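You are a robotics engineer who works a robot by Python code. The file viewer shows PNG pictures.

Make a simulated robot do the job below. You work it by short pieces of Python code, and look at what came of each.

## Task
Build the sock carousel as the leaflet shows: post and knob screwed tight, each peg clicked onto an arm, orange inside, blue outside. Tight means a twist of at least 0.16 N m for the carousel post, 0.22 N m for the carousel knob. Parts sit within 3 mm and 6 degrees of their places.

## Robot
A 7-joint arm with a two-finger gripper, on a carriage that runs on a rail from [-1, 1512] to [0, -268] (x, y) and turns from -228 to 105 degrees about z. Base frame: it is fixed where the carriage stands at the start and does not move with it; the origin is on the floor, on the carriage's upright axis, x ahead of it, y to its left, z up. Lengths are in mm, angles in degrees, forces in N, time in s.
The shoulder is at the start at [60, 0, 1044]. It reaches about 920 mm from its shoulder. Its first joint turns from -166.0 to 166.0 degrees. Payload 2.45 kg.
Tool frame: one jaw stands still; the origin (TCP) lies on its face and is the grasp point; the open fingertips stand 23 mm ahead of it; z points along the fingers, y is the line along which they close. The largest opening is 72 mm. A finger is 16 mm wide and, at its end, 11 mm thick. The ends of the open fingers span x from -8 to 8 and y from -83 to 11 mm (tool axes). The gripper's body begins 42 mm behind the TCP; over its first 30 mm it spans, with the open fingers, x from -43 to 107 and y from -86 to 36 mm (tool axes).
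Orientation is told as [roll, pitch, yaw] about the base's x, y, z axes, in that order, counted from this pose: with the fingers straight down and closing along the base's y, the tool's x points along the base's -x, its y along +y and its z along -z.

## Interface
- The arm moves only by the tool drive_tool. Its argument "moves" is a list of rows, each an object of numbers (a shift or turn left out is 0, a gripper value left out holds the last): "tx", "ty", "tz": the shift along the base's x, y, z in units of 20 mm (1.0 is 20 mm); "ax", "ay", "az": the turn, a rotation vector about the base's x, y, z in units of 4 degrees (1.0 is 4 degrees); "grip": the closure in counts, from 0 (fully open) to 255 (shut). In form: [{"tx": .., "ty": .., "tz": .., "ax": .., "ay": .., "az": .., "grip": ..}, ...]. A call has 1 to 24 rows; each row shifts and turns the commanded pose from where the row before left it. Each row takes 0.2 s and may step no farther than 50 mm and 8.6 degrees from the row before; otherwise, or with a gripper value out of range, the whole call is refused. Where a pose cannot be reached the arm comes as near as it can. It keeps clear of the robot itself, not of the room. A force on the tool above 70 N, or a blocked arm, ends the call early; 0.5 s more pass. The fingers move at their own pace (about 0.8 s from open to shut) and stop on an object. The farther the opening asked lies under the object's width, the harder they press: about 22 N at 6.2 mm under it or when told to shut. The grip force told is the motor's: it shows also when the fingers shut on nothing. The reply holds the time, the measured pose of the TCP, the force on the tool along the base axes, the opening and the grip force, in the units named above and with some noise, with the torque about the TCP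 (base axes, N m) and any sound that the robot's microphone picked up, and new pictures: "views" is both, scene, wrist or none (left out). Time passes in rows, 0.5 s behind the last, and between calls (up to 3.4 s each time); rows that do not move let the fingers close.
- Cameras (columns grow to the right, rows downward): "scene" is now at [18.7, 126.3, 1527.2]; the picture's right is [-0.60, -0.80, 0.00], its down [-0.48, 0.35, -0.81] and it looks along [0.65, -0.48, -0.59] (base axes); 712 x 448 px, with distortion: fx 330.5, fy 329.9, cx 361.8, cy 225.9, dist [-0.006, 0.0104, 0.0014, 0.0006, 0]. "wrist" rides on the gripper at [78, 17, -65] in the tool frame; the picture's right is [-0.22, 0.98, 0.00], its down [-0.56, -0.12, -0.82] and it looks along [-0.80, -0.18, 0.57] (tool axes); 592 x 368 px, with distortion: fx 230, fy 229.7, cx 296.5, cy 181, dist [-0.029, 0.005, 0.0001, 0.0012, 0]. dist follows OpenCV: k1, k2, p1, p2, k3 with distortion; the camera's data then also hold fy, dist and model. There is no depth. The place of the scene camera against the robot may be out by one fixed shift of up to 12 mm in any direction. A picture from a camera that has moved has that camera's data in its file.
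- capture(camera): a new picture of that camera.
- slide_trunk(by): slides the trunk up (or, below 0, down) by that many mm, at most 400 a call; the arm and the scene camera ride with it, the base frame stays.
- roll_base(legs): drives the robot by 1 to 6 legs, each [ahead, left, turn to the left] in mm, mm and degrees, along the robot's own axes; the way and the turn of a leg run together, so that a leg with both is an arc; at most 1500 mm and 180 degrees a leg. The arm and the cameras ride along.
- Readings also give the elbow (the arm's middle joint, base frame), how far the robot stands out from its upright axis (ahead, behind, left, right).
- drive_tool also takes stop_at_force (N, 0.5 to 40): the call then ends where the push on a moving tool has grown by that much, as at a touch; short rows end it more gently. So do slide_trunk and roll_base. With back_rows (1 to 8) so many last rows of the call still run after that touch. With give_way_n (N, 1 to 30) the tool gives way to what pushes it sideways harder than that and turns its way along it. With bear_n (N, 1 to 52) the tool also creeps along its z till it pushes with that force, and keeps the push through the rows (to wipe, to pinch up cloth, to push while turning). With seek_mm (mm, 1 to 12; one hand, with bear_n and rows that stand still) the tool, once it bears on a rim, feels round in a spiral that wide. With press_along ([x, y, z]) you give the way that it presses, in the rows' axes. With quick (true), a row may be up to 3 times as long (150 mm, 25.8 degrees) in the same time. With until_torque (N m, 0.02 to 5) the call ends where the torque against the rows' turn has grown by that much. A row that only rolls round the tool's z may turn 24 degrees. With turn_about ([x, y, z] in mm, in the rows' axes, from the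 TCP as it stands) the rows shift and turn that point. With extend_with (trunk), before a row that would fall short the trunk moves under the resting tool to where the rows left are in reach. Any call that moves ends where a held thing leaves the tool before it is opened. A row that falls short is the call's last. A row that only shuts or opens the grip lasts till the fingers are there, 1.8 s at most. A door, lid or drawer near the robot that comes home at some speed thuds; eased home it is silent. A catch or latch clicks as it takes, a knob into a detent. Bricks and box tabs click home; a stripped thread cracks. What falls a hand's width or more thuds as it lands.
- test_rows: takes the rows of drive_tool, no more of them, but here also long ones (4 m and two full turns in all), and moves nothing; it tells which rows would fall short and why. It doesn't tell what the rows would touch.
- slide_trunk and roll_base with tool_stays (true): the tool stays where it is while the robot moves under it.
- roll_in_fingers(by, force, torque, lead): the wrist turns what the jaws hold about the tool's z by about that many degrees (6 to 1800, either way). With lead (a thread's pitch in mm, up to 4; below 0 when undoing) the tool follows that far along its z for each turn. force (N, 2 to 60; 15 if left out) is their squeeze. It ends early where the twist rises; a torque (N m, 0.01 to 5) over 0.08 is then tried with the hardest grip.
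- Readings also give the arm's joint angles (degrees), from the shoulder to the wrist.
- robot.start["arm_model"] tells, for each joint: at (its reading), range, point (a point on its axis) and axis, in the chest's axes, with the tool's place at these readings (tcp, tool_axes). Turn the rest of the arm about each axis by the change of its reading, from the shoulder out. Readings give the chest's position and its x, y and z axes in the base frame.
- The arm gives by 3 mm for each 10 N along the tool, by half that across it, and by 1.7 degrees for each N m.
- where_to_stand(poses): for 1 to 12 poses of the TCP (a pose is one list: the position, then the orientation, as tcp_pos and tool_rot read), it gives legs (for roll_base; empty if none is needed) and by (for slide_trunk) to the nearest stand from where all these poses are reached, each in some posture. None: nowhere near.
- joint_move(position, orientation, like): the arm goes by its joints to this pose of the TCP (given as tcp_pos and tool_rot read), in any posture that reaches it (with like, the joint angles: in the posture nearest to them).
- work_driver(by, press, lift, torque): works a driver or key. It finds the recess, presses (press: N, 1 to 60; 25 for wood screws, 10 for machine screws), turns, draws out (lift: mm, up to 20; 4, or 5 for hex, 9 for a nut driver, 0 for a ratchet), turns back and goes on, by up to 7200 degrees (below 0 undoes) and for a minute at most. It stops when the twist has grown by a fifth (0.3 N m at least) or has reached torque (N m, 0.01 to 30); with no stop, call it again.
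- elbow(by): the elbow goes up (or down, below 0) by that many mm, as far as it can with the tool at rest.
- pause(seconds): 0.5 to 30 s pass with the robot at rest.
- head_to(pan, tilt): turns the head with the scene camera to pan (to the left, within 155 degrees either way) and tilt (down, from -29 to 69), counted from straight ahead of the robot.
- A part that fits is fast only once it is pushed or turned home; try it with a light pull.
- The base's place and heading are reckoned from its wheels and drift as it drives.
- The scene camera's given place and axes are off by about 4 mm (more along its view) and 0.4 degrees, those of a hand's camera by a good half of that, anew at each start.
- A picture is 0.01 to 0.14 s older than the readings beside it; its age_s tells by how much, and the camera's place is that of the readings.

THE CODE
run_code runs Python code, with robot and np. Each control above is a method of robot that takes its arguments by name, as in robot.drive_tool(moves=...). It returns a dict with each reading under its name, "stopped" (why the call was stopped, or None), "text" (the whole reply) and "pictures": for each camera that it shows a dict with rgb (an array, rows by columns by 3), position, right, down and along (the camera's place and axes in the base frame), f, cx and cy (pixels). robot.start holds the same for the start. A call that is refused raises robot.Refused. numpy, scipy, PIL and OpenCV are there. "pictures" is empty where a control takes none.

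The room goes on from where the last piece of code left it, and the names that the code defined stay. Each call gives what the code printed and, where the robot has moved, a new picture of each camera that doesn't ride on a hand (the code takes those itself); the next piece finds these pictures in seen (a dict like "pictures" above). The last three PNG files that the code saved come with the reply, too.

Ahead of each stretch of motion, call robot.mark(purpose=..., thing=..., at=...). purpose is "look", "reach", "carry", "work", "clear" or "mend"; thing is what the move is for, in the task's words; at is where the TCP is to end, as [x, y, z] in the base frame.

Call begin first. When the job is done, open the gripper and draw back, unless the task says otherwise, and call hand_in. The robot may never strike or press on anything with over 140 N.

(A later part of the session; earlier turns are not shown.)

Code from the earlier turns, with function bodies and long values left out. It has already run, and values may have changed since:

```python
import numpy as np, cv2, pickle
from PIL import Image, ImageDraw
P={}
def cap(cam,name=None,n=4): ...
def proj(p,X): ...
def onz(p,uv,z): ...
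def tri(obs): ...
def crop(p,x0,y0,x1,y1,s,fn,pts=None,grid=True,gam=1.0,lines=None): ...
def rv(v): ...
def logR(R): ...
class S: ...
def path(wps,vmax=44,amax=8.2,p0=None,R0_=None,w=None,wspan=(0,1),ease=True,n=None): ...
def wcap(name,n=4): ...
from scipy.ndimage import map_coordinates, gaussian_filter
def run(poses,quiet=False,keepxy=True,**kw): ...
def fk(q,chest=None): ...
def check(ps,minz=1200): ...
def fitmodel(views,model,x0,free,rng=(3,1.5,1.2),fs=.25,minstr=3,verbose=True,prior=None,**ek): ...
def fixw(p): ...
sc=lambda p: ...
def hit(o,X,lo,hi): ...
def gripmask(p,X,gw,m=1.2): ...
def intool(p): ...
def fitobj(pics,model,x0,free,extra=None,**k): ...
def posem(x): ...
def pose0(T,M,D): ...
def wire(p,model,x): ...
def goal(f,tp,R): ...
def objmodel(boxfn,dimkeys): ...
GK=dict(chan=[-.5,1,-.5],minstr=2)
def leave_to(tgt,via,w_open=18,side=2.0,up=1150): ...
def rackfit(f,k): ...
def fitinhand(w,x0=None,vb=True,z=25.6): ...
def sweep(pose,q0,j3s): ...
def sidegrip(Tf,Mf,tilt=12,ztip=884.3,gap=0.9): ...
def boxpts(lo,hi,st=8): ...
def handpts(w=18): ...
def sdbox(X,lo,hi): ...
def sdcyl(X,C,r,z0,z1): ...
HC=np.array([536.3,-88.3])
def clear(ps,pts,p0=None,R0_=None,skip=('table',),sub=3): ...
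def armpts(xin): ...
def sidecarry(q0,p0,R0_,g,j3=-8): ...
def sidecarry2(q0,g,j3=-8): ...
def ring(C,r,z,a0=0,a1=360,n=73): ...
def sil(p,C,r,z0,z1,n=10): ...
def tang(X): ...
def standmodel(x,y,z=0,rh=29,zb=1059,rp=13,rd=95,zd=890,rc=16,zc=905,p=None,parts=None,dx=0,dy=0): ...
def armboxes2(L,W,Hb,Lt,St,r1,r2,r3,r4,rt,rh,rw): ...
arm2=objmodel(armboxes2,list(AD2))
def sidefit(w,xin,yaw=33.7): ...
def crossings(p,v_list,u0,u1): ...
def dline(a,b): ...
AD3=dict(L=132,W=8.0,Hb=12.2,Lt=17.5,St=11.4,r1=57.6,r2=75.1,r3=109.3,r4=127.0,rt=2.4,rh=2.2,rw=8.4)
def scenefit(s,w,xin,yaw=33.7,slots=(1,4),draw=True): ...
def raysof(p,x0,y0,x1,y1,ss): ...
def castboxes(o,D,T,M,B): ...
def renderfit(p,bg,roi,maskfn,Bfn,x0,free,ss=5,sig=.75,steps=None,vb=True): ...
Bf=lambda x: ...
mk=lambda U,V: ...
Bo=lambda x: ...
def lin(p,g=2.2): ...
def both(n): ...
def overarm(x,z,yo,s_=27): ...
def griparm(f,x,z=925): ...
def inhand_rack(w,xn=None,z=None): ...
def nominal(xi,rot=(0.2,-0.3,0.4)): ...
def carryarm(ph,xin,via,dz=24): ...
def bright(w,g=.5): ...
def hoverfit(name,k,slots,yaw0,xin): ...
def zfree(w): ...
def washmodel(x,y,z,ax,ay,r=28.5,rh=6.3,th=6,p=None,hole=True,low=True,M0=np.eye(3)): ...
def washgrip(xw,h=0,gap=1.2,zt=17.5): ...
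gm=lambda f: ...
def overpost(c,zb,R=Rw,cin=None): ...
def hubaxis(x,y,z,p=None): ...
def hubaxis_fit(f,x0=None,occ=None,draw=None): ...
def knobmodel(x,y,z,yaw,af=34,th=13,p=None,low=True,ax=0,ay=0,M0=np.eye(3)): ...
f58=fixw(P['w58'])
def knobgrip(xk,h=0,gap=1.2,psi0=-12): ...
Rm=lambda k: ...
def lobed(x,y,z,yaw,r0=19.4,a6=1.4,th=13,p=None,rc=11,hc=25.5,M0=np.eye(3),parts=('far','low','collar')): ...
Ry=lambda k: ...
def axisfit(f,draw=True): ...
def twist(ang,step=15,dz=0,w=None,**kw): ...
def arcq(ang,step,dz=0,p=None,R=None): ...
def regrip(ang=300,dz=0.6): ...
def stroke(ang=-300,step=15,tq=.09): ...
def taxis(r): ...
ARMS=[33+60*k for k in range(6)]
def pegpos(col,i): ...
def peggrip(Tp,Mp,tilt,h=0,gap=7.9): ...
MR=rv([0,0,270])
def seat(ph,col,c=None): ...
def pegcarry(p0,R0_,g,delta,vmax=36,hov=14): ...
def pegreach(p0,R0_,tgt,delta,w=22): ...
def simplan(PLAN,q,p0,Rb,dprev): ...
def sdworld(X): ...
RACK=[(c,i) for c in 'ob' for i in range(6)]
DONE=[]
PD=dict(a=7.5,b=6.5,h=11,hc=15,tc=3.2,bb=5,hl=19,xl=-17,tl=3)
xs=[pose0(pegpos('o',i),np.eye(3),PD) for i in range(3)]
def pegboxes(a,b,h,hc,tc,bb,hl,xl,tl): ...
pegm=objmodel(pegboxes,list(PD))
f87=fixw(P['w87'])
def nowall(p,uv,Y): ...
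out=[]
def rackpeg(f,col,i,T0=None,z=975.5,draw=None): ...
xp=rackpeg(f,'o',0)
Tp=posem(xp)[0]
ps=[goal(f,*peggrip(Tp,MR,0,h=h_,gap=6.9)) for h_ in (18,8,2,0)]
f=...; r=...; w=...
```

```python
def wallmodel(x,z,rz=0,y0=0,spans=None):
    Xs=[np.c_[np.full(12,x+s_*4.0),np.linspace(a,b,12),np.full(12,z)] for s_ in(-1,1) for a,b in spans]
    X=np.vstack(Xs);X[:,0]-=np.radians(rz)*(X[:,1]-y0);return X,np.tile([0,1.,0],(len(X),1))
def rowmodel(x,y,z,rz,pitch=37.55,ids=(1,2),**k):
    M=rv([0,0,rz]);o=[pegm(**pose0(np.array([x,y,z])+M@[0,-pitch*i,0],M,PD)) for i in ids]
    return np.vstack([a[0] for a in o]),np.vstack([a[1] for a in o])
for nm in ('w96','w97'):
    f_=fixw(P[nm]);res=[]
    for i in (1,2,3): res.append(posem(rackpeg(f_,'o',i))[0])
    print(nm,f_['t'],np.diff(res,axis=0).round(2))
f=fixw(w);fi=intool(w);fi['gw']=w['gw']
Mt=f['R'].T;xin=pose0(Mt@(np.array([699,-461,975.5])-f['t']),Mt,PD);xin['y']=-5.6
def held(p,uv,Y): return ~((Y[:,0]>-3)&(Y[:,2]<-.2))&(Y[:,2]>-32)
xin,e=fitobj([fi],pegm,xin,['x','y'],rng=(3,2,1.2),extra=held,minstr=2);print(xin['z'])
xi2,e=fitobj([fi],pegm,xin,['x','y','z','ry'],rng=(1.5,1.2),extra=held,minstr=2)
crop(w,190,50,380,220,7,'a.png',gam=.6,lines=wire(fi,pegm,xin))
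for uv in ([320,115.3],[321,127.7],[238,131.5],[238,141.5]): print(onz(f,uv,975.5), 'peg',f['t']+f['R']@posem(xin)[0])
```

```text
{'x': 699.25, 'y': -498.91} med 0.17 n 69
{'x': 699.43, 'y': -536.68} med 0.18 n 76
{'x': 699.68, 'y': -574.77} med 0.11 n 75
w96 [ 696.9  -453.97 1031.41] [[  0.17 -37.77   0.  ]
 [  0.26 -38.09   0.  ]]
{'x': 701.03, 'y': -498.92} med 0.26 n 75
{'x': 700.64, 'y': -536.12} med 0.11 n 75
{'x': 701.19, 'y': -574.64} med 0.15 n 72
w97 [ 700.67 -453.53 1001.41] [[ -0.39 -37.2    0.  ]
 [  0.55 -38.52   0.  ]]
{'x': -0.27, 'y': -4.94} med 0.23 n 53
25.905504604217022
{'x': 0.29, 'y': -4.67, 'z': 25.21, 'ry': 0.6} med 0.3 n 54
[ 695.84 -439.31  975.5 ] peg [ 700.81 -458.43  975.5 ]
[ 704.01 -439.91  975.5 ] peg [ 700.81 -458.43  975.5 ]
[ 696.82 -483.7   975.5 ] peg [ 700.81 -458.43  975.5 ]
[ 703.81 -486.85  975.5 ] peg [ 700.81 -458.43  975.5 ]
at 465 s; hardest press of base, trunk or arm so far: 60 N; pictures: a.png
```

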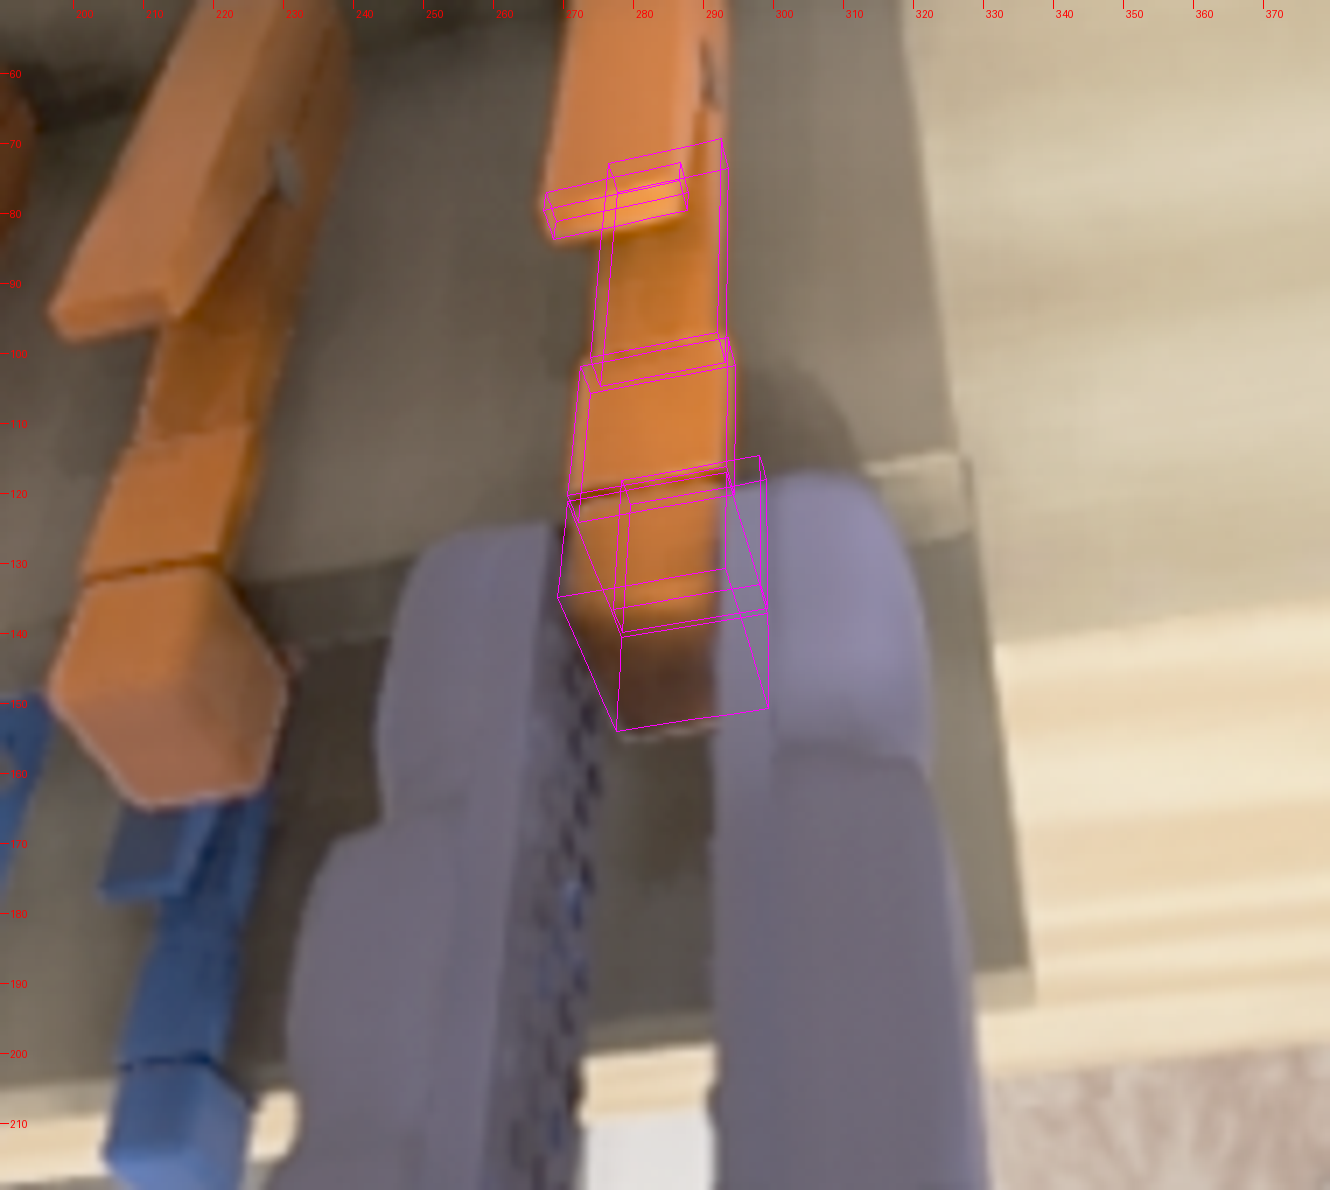

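```python
def pegtool(Tw,Mw,xin):
    """tool pose that puts the peg's frame at Tw,Mw"""
    Ti,Mi_=posem(xin);R=Mw@Mi_.T;return Tw-R@Ti,R
def pegpts(xin):
    Ti,Mi_=posem(xin);return np.vstack([boxpts([-7.5,-6,-16],[7.5,6,10.5],4),boxpts([-19,-5.5,-85],[-4.3,5.5,-16],5)])@Mi_.T+Ti
def seatpose(ph,col,h=0,off=0,c=None):
    T,M=seat(ph,col,c);Mw=M@rv([0,0,90]);return T+Mw@[-off,0,h],Mw
def pegcarry2(ph,col,xin,delta,vmax=36):
    p0,Rb=S.p.copy(),S.R.copy();g=pegtool(*seatpose(ph,col,22,3.5),xin);g1=pegtool(*seatpose(ph,col,70,9),xin);g2=pegtool(*seatpose(ph,col,108,12),xin)
    Rd=lambda k:rv([0,0,delta*k])@Rb;top=g[0][2]+105;b=g2[0];m=lambda k:p0[:2]*(1-k)+b[:2]*k
    wps=[(p0+[-9,2,22],Rb),(np.r_[m(.1)+[-12,0],p0[2]+100],Rd(.1)),(np.r_[m(.42),top-8],Rd(.45)),(np.r_[m(.78),top],Rd(.82)),g2,g1,g]
    return path(wps,vmax=vmax),g
robot.mark(purpose='carry',thing='orange peg',at=[float(v) for v in pegtool(*seatpose(93,'o'),xin)[0]])
r=run([(S.p+[0,0,z_],S.R) for z_ in (3,10,20)],stop_at_force=9)
RACK.remove(('o',0))
w=wcap('w98',8);fi=intool(w);fi['gw']=w['gw'];xi2,e=fitobj([fi],pegm,xin,['x','y','ry'],rng=(2,1.5,1.2),extra=held,minstr=2)
crop(w,190,50,380,220,7,'a.png',gam=.6,lines=wire(fi,pegm,xin))
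ps,g=pegcarry2(93,'o',xin,183);print(check(ps,1150));clear(ps,handpts(11));clear(ps,pegpts(xin))
```

```text
clock 466.3 | tcp_po [699.3, -452.6, 1022.7] | tool_r [0.1, 0.2, -0.2] | force [0.5, -0.3, 0.2] | torque [-0.01, -0.03, -0.03] | grip_w 10.9 | grip_f 21.9 | joint  [-4.1, 57.5, 25.2, 58.9, -45.7, 80.6, -24.5]
   > joints allow a turn about the tool's z of: [280.0, -150.0]
   > hardest press of base, trunk or arm so far: 60 N
   > stops so far: 1
   err [-1.15  0.44 -0.79] [0.17 0.11 0.13]
{'x': -0.11, 'y': -4.91, 'ry': -1.34} med 0.32 n 54
rows 27 end q [ -26.   44.   60.   82.  -65.   89. -150.] | margins [135.  63.  87.  58.  97.  58.   9.] | min|j6| 81.0 | elbow z 1306.0 | err 0.0
True
clear {'hub': (37.0, 26), 'knob': (40.7, 26), 'wallo': (30.9, 0), 'pego1': (23.6, 0), 'arm93': (22.8, 26)}
clear {'hub': (32.9, 21), 'knob': (16.7, 21), 'wallo': (0.0, 0), 'pego1': (27.3, 0), 'arm33': (35.0, 22), 'arm93': (3.8, 26), 'arm333': (39.7, 20)}
at 466 s; hardest press of base, trunk or arm so far: 60 N; pictures: scene, a.png
```

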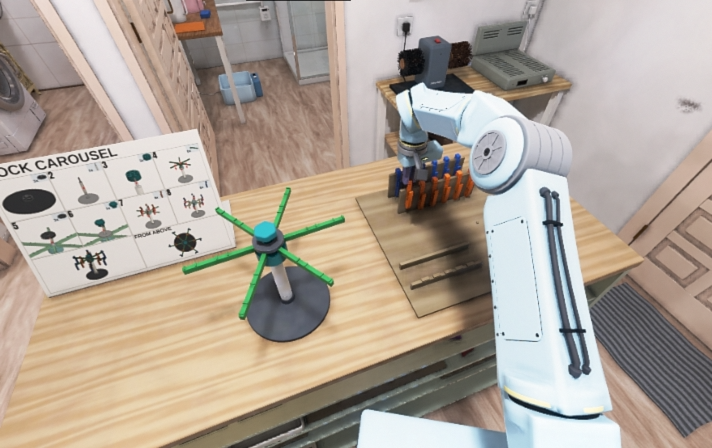

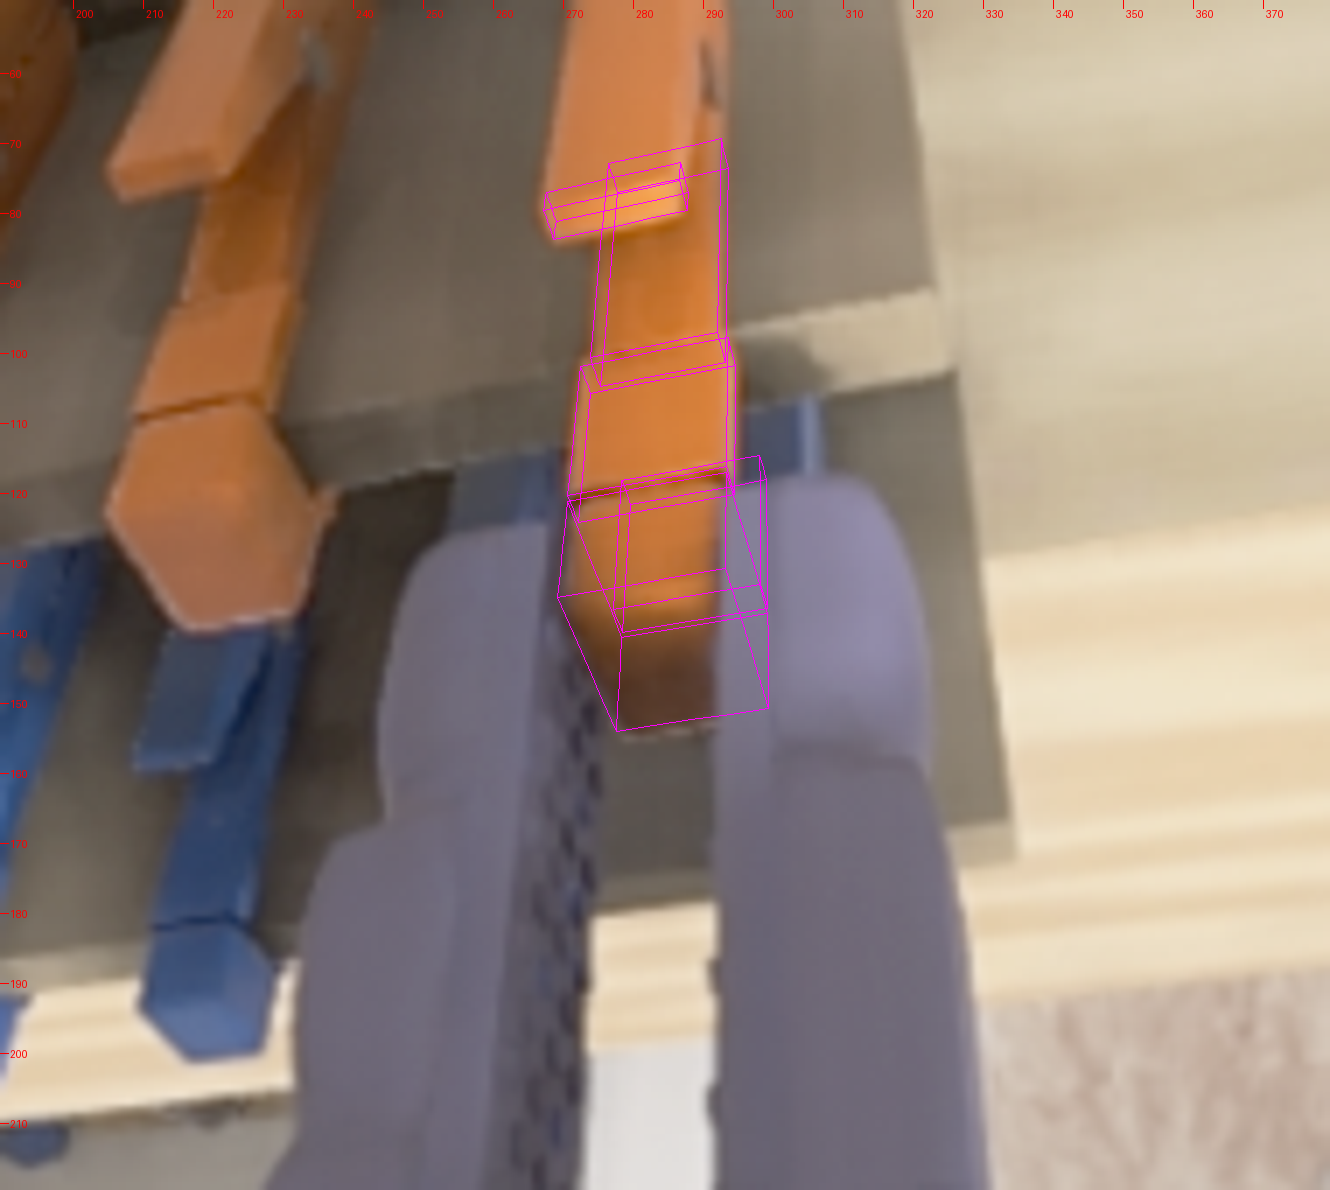

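```python
def pegcarry2(ph,col,xin,delta,vmax=36,up0=10,hov=24):
    p0,Rb=S.p.copy(),S.R.copy();g=pegtool(*seatpose(ph,col,hov,3.5),xin);g1=pegtool(*seatpose(ph,col,70,9),xin);g2=pegtool(*seatpose(ph,col,110,12),xin)
    Rd=lambda k:rv([0,0,delta*k])@Rb;top=g[0][2]+108;b=g2[0];m=lambda k:p0[:2]*(1-k)+b[:2]*k
    wps=[(p0+[-.7,0,up0],Rb),(p0+[-9,3,up0+25],Rb),(np.r_[m(.1)+[-12,0],p0[2]+up0+95],Rd(.1)),(np.r_[m(.42),top-8],Rd(.45)),(np.r_[m(.78),top],Rd(.82)),g2,g1,g]
    return path(wps,vmax=vmax),g
ps,g=pegcarry2(93,'o',xin,183);ok=check(ps,1150);c1=clear(ps,handpts(11));c2=clear(ps[1:],pegpts(xin),*ps[0][:2])
if ok and c1>8 and c2>1:
    r=run(ps)
    w=wcap('w99',8);f=fixw(w);s=cap('scene','s99',8)
    xa=pose0(np.r_[HC,1085.4]+rv([0,0,93])@[13.2,0,0],rv([0,0,93]),AD3)
    crop(w,150,20,480,220,4,'a.png',gam=.7,lines=wire(f,arm2,xa)+wire(intool(w),pegm,xin));crop(s,170,190,300,320,8,'b.png')
```

```text
rows 27 end q [ -26.   44.   59.   82.  -65.   90. -150.] | margins [134.  62.  88.  56.  97.  57.   9.] | min|j6| 83.0 | elbow z 1302.0 | err 0.0
clear {'hub': (38.0, 26), 'knob': (40.7, 26), 'wallo': (31.4, 0), 'pego1': (23.8, 0), 'arm93': (24.8, 26)}
clear {'hub': (37.1, 20), 'knob': (18.6, 20), 'wallo': (3.6, 0), 'pego1': (30.1, 0), 'arm33': (38.7, 21), 'arm93': (3.8, 25), 'arm333': (44.6, 19)}
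clock 472.6 | tcp_po [535.6, -14.2, 1144.7] | tool_r [0.1, 0.5, -176.7] | force [0.3, 0.1, 0.8] | torque [-0.01, 0.03, 0.01] | grip_w 10.9 | grip_f 22.4 | joint  [-25.0, 44.4, 60.7, 83.0, -65.9, 89.6, -149.8]
   > joints allow a turn about the tool's z of: [360.0, -20.0]
   > hardest press of base, trunk or arm so far: 60 N
   > stops so far: 1
   err [-0.42 -0.69 -2.71] [-0.   -0.23  0.39]
at 473 s; hardest press of base, trunk or arm so far: 60 N; pictures: scene, a.png, b.png
```

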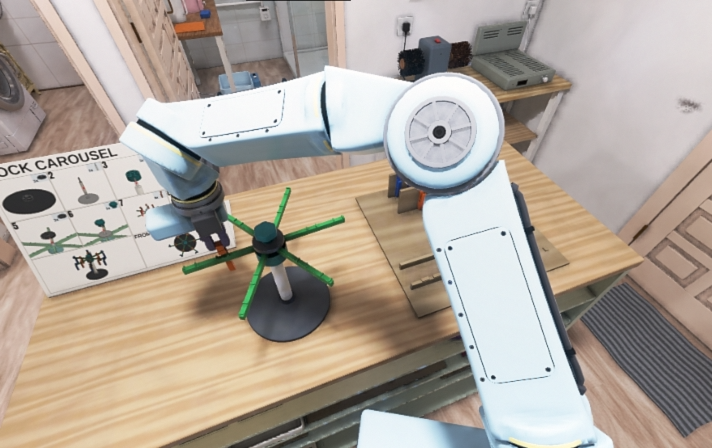

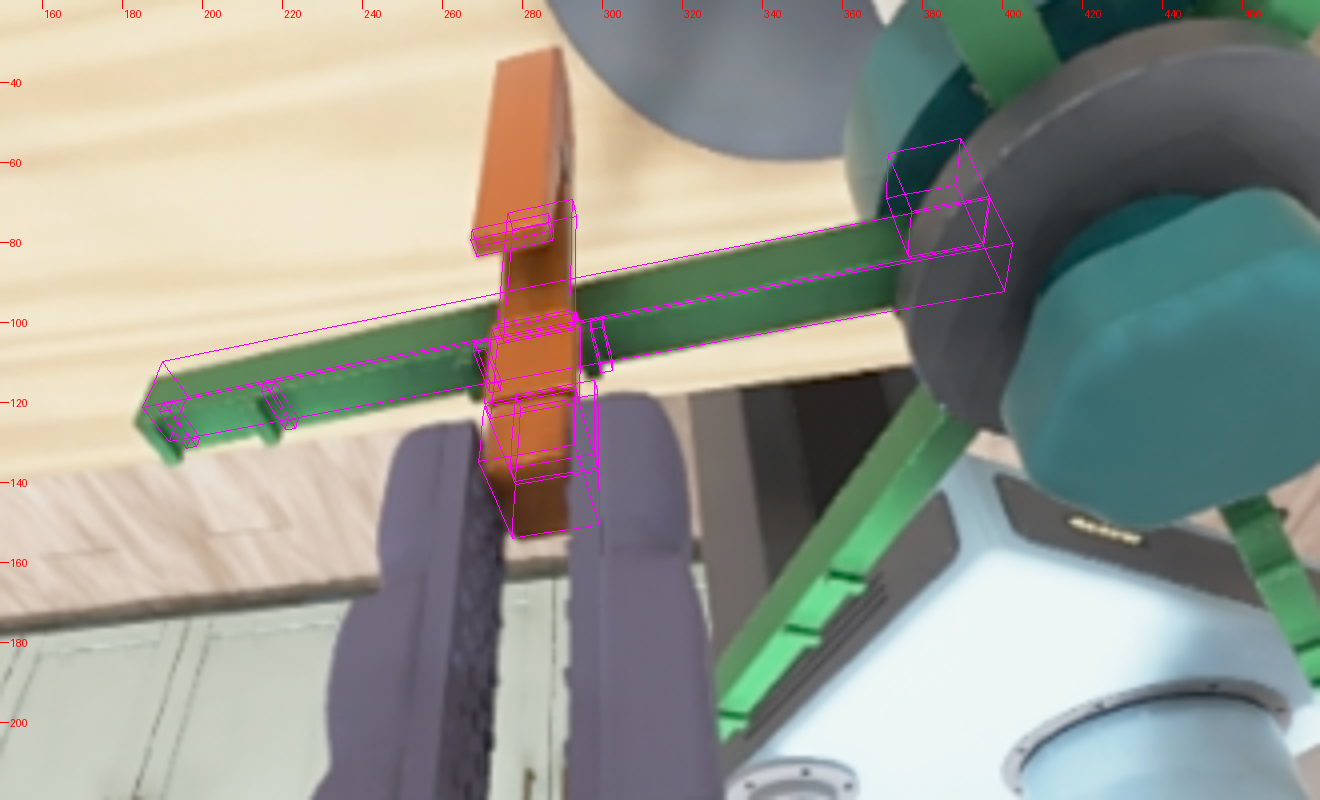

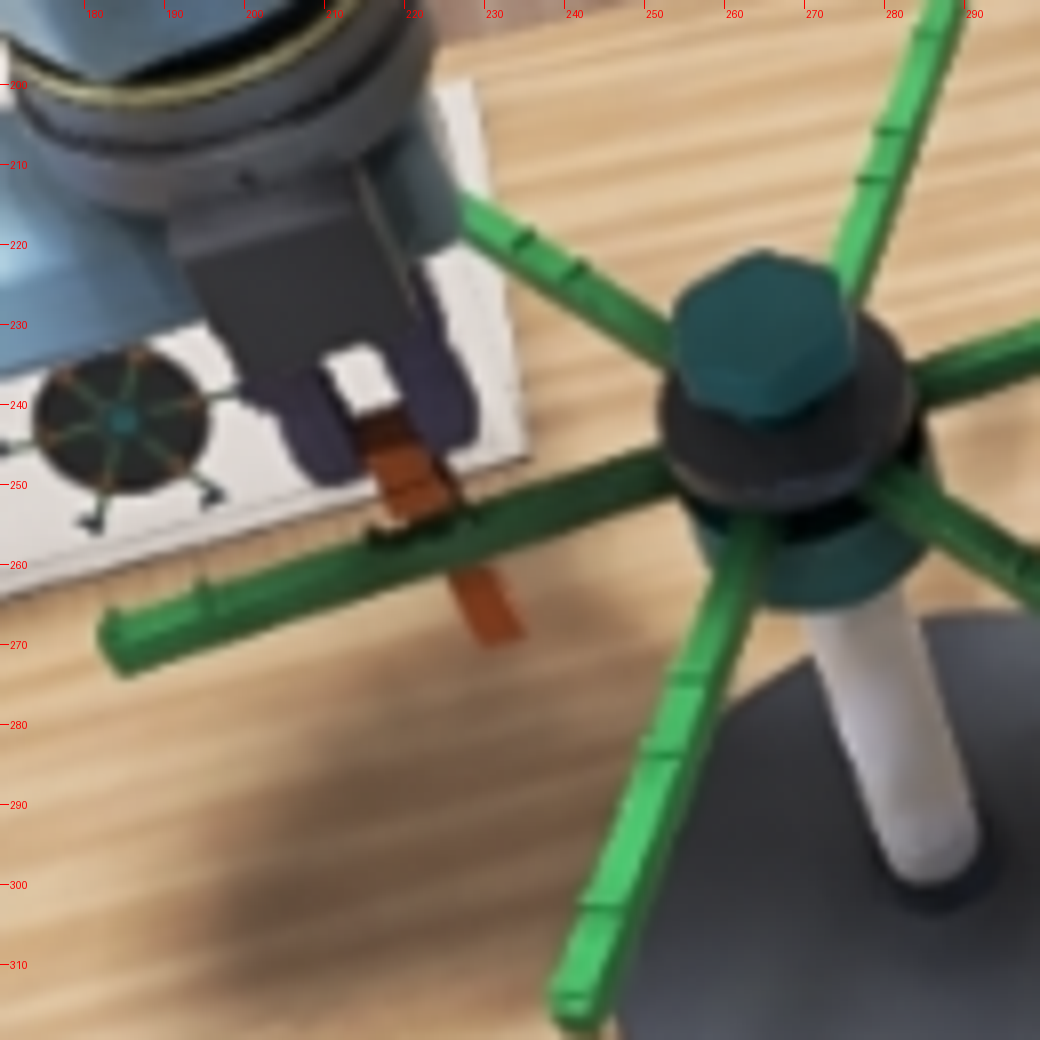

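```python
AD4=dict(AD3);AD4.update(L=130.5,r4=127.2,rh=2.6)
def armfit(f,ph,xin,draw=True,free=('x','y','z','rz'),prior=None,col='o'):
    Ti,Mi_=posem(xin);Tp=f['t']+f['R']@Ti;Mp=f['R']@Mi_;o=np.array(f['position'])
    xa=pose0(np.r_[HC,1085.4]+rv([0,0,ph])@[13.2,0,0],rv([0,0,ph]),AD4);occ=[(Tp,Mp)]+[seatpose(p_,c_) for c_,p_ in DONE]
    def mk(x):
        def ex(p,uv,Y):
            T,M=posem(x);X=Y@M.T+T;ok=Y[:,0]>22
            for Tq,Mq in occ:
                for lo,hi in (([-9,-7.5,-17],[10,7.5,12]),([-21,-7,-88],[-3.5,7,-15])): ok&=~hit((o-Tq)@Mq,(X-Tq)@Mq,lo,hi)
            return ok
        return ex
    xa,e=fitobj([f],arm2,xa,['x','y','rz'],rng=(6,4,2.5),extra=mk(xa),verbose=False,**GK)
    xa,e=fitobj([f],arm2,xa,list(free),rng=(2,1.5,1.2),extra=mk(xa),prior=prior,**GK)
    T,M=posem(xa);sc_=T+M@[66.35 if col=='o' else 118.2,0,AD4['Hb']-.3];Mw=M@rv([0,0,90])
    print('peg in seat frame (across, along-in, up)',((Tp-sc_)@Mw).round(2),logR(Mw.T@Mp).round(1))
    if draw: crop(f,170,50,400,170,6,'a.png',gam=.7,lines=wire(f,arm2,xa))
    return sc_,Mw,xa
for fr in (('x','y','rz'),('x','y','z','rz','ry'),('x','y','z','rz','r1','r2','r3','r4','L','rh'),('x','y','z','rz')): sc_,Mw,xa=armfit(f,93,xin,free=fr)
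print(f['t']-S.p,np.array(S.last['tcp_pos'])-S.p,fk(S.last['joint angles'])[0]-S.p)
```

```text
{'x': 535.29, 'y': -70.13, 'rz': 1.17} med 0.17 n 98
peg in seat frame (across, along-in, up) [-4.18  6.41 22.5 ] [-0.   0.3 -0.9]
{'x': 532.78, 'y': -67.14, 'z': 1081.5, 'rz': 1.31, 'ry': -1.75} med 0.13 n 100
peg in seat frame (across, along-in, up) [-7.77  9.67 26.29] [-0.1 -1.4 -1. ]
{'x': 544.65, 'y': -228.12, 'z': 1080.44, 'rz': 1.43, 'r1': 464.17, 'r2': 235.6, 'r3': 271.01, 'r4': 290.46, 'L': 292.78, 'rh': 1.26} med 0.12 n 90
peg in seat frame (across, along-in, up) [  -7.31 -151.81   27.47] [-0.   0.3 -1.1]
{'x': 533.18, 'y': -67.92, 'z': 1082.31, 'rz': 1.21} med 0.15 n 98
peg in seat frame (across, along-in, up) [-6.16  8.77 25.6 ] [-0.   0.3 -0.9]
[-0.64 -1.44 -1.7 ] [-0.42 -0.69 -2.71] [-0.16 -1.83 -1.37]
at 473 s; hardest press of base, trunk or arm so far: 60 N; pictures: a.png
```

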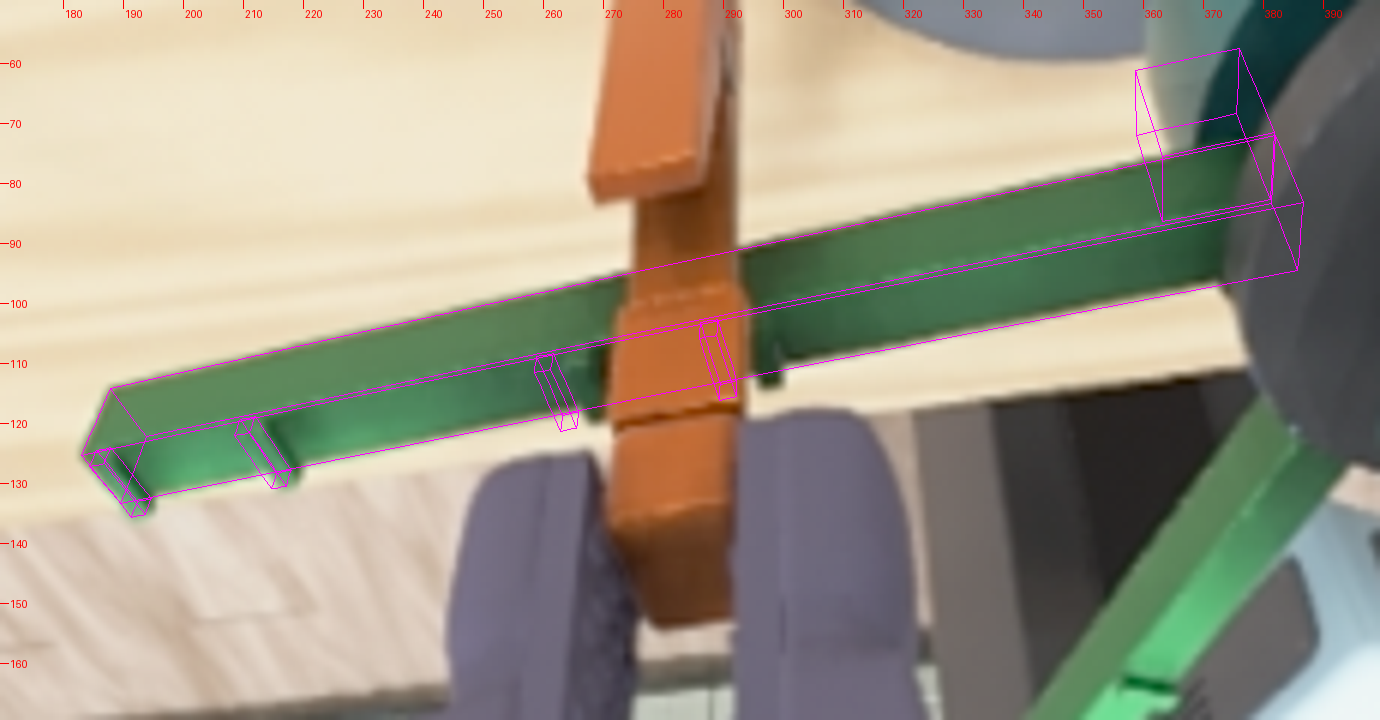

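```python
RS=np.array([57.6,75.1,109.3,127.0])
def barmodel(u,v,z,ph,Hb=12.2,W=8.0,ry=0,spans=None):
    M=rv([0,0,ph])@rv([0,ry,0]);T=np.r_[HC,z]+rv([0,0,ph])@[13.2+u,v,0];ss=np.concatenate([np.arange(a,b,1.5) for a,b in spans])
    X=np.vstack([np.c_[ss,np.full(len(ss),y_),np.full(len(ss),z_)] for y_,z_ in ((-W/2+.3,.3),(W/2-.3,Hb-.3))])
    return X@M.T+T,np.tile(M[:,0],(len(X),1)),T,M
def occl(f,xin):
    Ti,Mi_=posem(xin);occ=[(f['t']+f['R']@Ti,f['R']@Mi_)]+[seatpose(p_,c_) for c_,p_ in DONE];o=np.array(f['position'])
    def m(uv,X):
        ok=gripmask(f,X,f['gw'])
        for Tq,Mq in occ:
            for lo,hi in (([-8.5,-7,-17],[9.5,7,11.5]),([-21,-6.6,-88],[-3.8,6.6,-15])): ok&=~hit((o-Tq)@Mq,(X-Tq)@Mq,lo,hi)
        return ok&(uv[:,0]>2)&(uv[:,0]<588)&(uv[:,1]>2)
    return m
SP=[(24,53),(62,71),(80,104),(114,123)]
def ridges(f,b,m):
    _,_,T,M=barmodel(**b,spans=SP);ss=np.arange(45,135,.1);im=f['rgb'].astype(float);g=(im[...,1]-.5*im[...,0]-.5*im[...,2])/(im.mean(2)+20);pr=0
    for dz in (1.2,1.6,2.0):
        X=np.c_[ss,np.full(len(ss),4.0),np.full(len(ss),11.9+dz)]@M.T+T;uv=proj(f,X);pr=pr+map_coordinates(im.mean(2),[uv[:,1],uv[:,0]],order=1)/3,
        pr=pr[0]
    return ss,pr,map_coordinates(g,[uv[:,1],uv[:,0]],order=1),m(uv,X)
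m=occl(f,xin);b=dict(u=0,v=0,z=1085.4,ph=93.)
b,e=fitmodel([(f,dict(spans=SP),m)],barmodel,b,['v','ph'],rng=(6,4,2,1.2),minstr=3)
b2,e=fitmodel([(f,dict(spans=SP),m)],barmodel,b,['v','ph','z'],rng=(1.5,1.2),minstr=3)
ss,pr,gg,ok=ridges(f,b,m)
I=Image.new('RGB',(900,400),'white');d=ImageDraw.Draw(I)
for s_ in RS: d.line([(s_-45)*10,0,(s_-45)*10,400],fill='red')
d.line([((a-45)*10,400-1.5*v) for a,v in zip(ss,pr)],fill='black');d.line([((a-45)*10,300-400*v) for a,v in zip(ss,gg)],fill='green');d.line([((a-45)*10,390-10*v) for a,v in zip(ss,ok)],fill='blue');I.save('b.png')
crop(f,170,50,400,170,6,'a.png',gam=.7,pts=proj(f,barmodel(**b,spans=SP)[0]))
```

```text
{'v': -0.97, 'ph': 94.38} med 0.08 n 84
{'v': -0.22, 'ph': 94.37, 'z': 1084.33} med 0.05 n 84
at 473 s; hardest press of base, trunk or arm so far: 60 N; pictures: b.png, a.png
```

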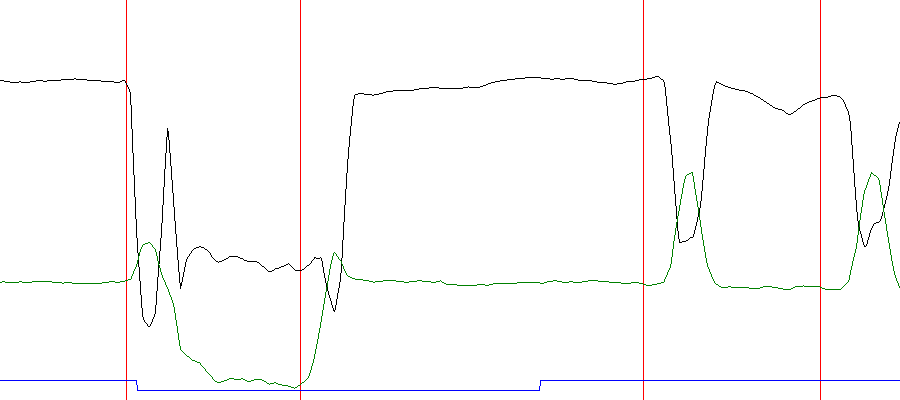

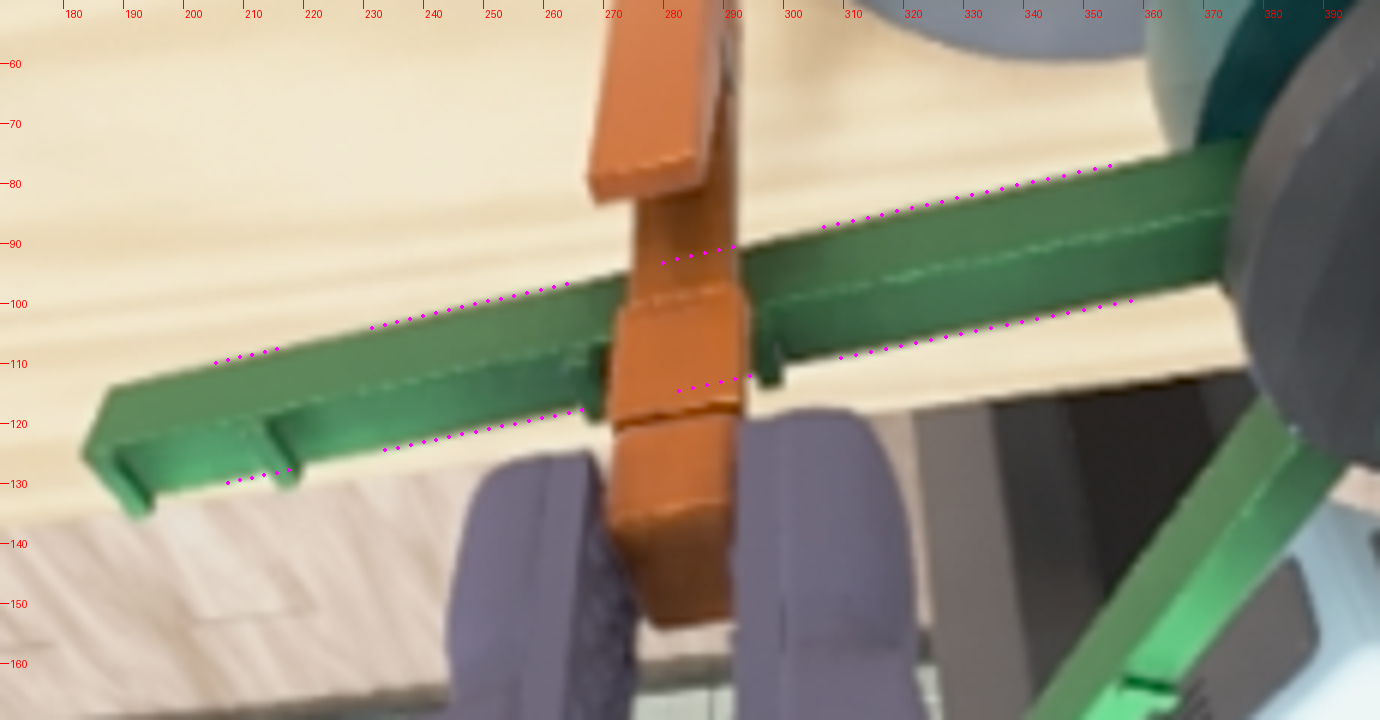

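```python
q=sc(P['s96'])
xw_,e=fitmodel([(q,dict(p=q,hole=False,low=False),lambda uv,X:(uv[:,1]>233)&(uv[:,1]<246))],washmodel,dict(x=535,y=-89,z=1104,ax=0,ay=0,r=28.1),['y'],rng=(1.5,1))
rows=[];HS=np.array([534.8,-89.1])
for ph in ARMS:
    M=rv([0,0,ph]);ss=np.arange(25,160,.125);tt=np.arange(-12,12,.125);S_,T_=np.meshgrid(ss,tt)
    X=np.c_[S_.ravel(),T_.ravel(),np.zeros(S_.size)]@M.T+np.r_[HS,1097.5];uv=proj(q,X).astype(np.float32).reshape(S_.shape+(2,))
    rows.append(cv2.remap(q['rgb'],uv[...,0],uv[...,1],cv2.INTER_CUBIC))
I=Image.fromarray(np.vstack(rows));d=ImageDraw.Draw(I)
for r_ in range(30,160,10): d.line([(r_-25)*8,0,(r_-25)*8,10],fill='red');d.text(((r_-25)*8+2,10),str(r_),fill='red')
for r_ in RS+13.2:
    for k in range(6): d.line([(r_-25)*8,k*192+20,(r_-25)*8,k*192+50],fill='blue')
I.save('a.png')
```

```text
{'y': -89.37} med 0.08 n 22
at 473 s; hardest press of base, trunk or arm so far: 60 N; pictures: a.png
```

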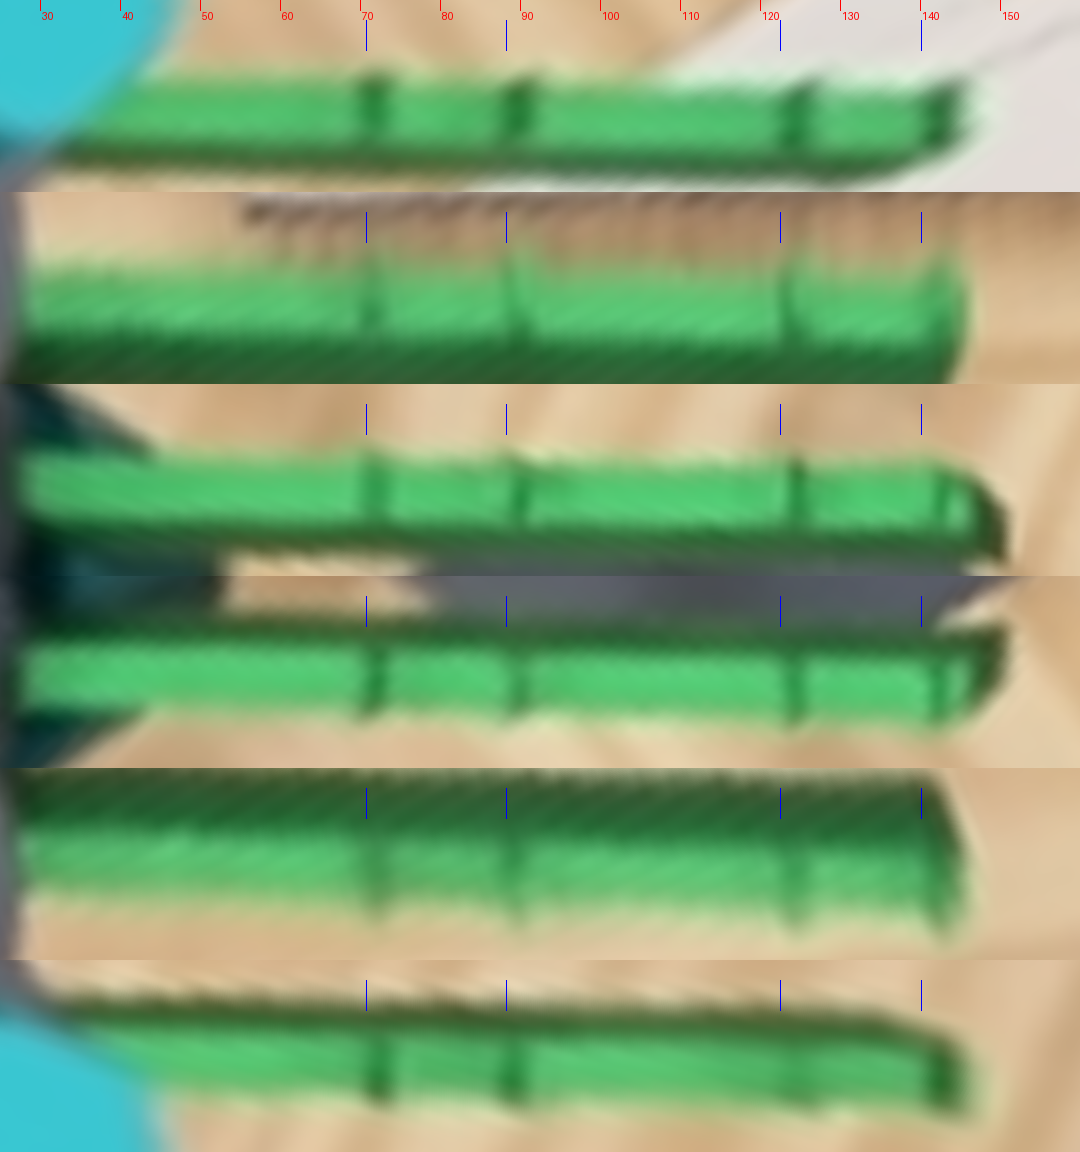

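```python
RS=np.array([58.8,76.8,111.8,129.8]);HB=11.6
def seat(ph,col,c=None): M=rv([0,0,ph]);return np.r_[HC if c is None else c,1098.3]+M@[81 if col=='o' else 134,0,0],M
def seatfit(f,ph,col,xin,z0=1086.7,draw=True,sz=.7):
    m=occl(f,xin);b=dict(u=0,v=0,z=z0,ph=float(ph),Hb=HB);sp=[(24,53),(62,72),(81,106),(116,124)]
    b,e=fitmodel([(f,dict(spans=sp),m)],barmodel,b,['v','ph'],rng=(6,4,2,1.2),minstr=3,verbose=False)
    for it in range(3):
        _,_,T,M=barmodel(**b,spans=sp);ss=np.arange(45,140,.1);im=f['rgb'].astype(float);g=(im[...,1]-.5*im[...,0]-.5*im[...,2])/(im.mean(2)+20)
        X=np.c_[ss,np.full(len(ss),3.8),np.full(len(ss),HB+1.6)]@M.T+T;uv=proj(f,X);pr=map_coordinates(g,[uv[:,1],uv[:,0]],order=1);ok=gripmask(f,X,f['gw'],m=.3);o=(np.array(f['position'])-T)@M;pk=[]
        for s0 in RS:
            k=(np.abs(ss-s0)<(4.5 if it==0 else 2.5));i=np.argmax(np.where(k,pr,-9));kk=np.abs(ss-ss[i])<2;wt=np.clip(pr-.6*pr[i]-.4*np.median(pr),0,None)*kk
            if pr[i]-np.median(pr)>.06 and ok[i] and wt.sum()>0 and m(uv[i:i+1],X[i:i+1]+[0,0,0])[0]: sc=ss@wt/wt.sum();pk.append((s0,sc-.5*(sc-o[0])/(o[2]-HB),(o[2]-HB)))
        if not pk: print('no ridges');break
        pk=np.array(pk);H_=pk[0,2]
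        A=np.c_[np.ones(len(pk)),(pk[:,0]-o[0])/H_]/.25;y=(pk[:,1]-pk[:,0])/.25
        sol=np.linalg.lstsq(np.vstack([A,[0,1/sz]]),np.r_[y,(z0-b['z'])/sz],rcond=None)[0];b['u']+=sol[0];b['z']+=sol[1]
        b,e=fitmodel([(f,dict(spans=sp),m)],barmodel,b,['v','ph'],rng=(2,1.2),minstr=3,verbose=False)
    bb,e=fitmodel([(f,dict(spans=sp),m)],barmodel,b,['v','ph','Hb'],rng=(1.2,),minstr=3,verbose=False)
    X,_,T,M=barmodel(**b,spans=sp);sc_=T+M@[67.8 if col=='o' else 120.8,0,HB];Mw=M@rv([0,0,90]);Ti,Mi_=posem(xin);Tp=f['t']+f['R']@Ti
    print({k:round(float(v),2) for k,v in b.items()},'Hb fit',round(bb['Hb'],2),'ridges',np.round(pk[:,1]-pk[:,0],2) if len(pk) else None)
    print('  peg in seat frame (across, inward, up)',((Tp-sc_)@Mw).round(2),logR(Mw.T@f['R']@Mi_).round(1))
    if draw:
        xa=pose0(T,M,dict(AD4,r1=RS[0],r2=RS[1],r3=RS[2],r4=RS[3],L=132,Hb=HB,Lt=1));u0=proj(f,T+M@[85,0,6])[0];crop(f,u0[0]-115,u0[1]-50,u0[0]+115,u0[1]+70,6,'a.png',gam=.7,lines=wire(f,arm2,xa))
    return sc_,Mw
sc_,Mw=seatfit(f,93.8,'o',xin)
```

```text
{'u': 1.11, 'v': -1.68, 'z': 1086.77, 'ph': 94.36, 'Hb': 11.6} Hb fit 11.74 ridges [-0.06  0.06]
  peg in seat frame (across, inward, up) [-3.08  3.99 21.43] [-0.   0.3 -1.1]
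at 473 s; hardest press of base, trunk or arm so far: 60 N; pictures: a.png
```

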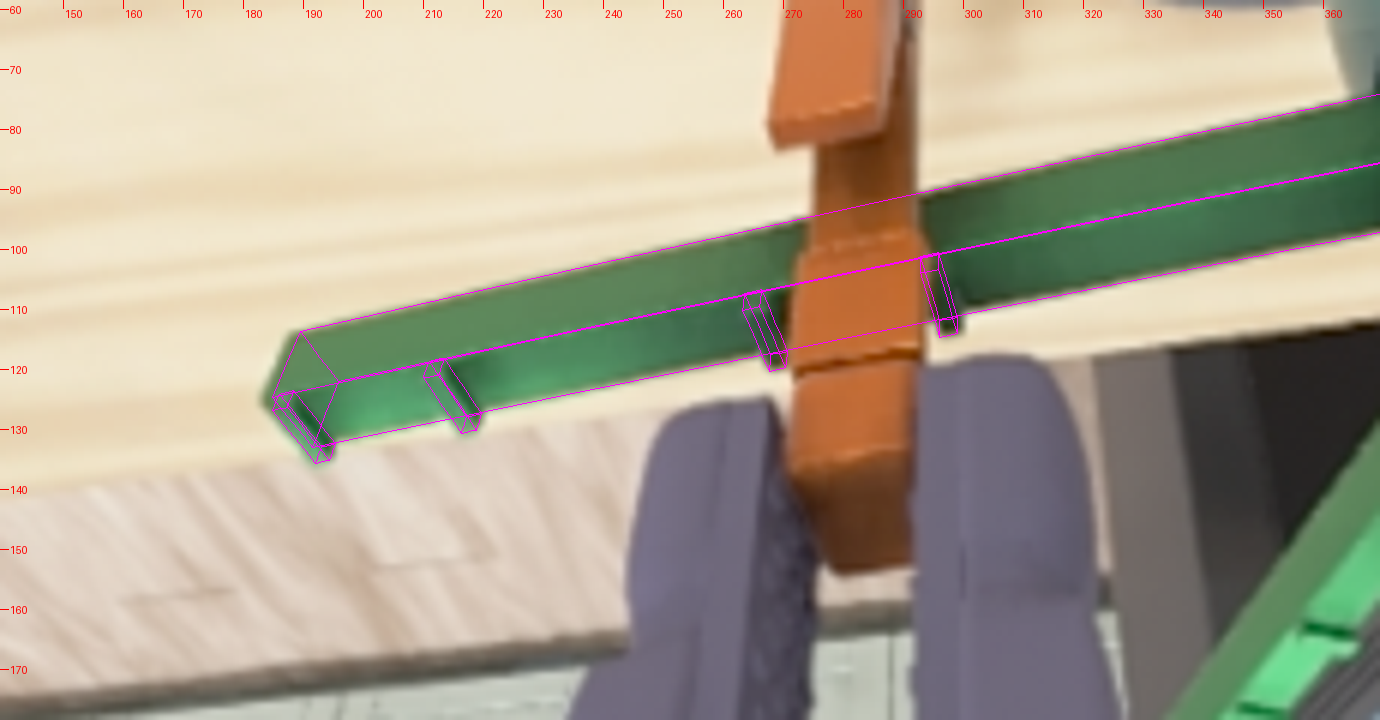

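```python
def pegrows(f,sc_,Mw,xin,hs,across=.4): return [goal(f,*pegtool(sc_+Mw@[across,0,h_],Mw,xin)) for h_ in hs]
ps=pegrows(f,sc_,Mw,xin,(20.5,18,15,12,9,6,4,2,0,-2));z0=pegrows(f,sc_,Mw,xin,(0,))[0][0][2]
r=run(ps,stop_at_force=5);print('h',S.p[2]-z0)
w=wcap('w100',8);f=fixw(w);sc_,Mw=seatfit(f,94.3,'o',xin);s=cap('scene','s100',8);crop(s,190,225,260,295,14,'b.png',gam=.6)
```

```text
clock 475.4 | tcp_po [531.2, -11.7, 1125.1] | tool_r [0.0, 0.1, -175.9] | force [1.3, -1.6, 1.0] | torque [-0.05, 0.01, 0.01] | grip_w 10.9 | grip_f 22.0 | joint  [-25.3, 45.7, 60.4, 84.9, -65.9, 87.0, -148.2]
   > joints allow a turn about the tool's z of: [360.0, -20.0]
   > heard: snap
   > hardest press of base, trunk or arm so far: 60 N
   > stops so far: 1
   > stopped in row 10: the force on the tool changed by as much as was asked; the commanded pose now lies on the row's line, as far along as the tool got
   err [-1.27 -1.93  0.  ] [ 0.12 -0.12  0.14]
h -0.8875258583605046
{'u': 0.27, 'v': -1.29, 'z': 1086.41, 'ph': 95.17, 'Hb': 11.6} Hb fit 11.84 ridges [ 0.19 -0.19]
  peg in seat frame (across, inward, up) [-0.48 -0.5   1.25] [-0.2 -0.2 -0.9]
at 475 s; hardest press of base, trunk or arm so far: 60 N; pictures: scene, a.png, b.png
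```

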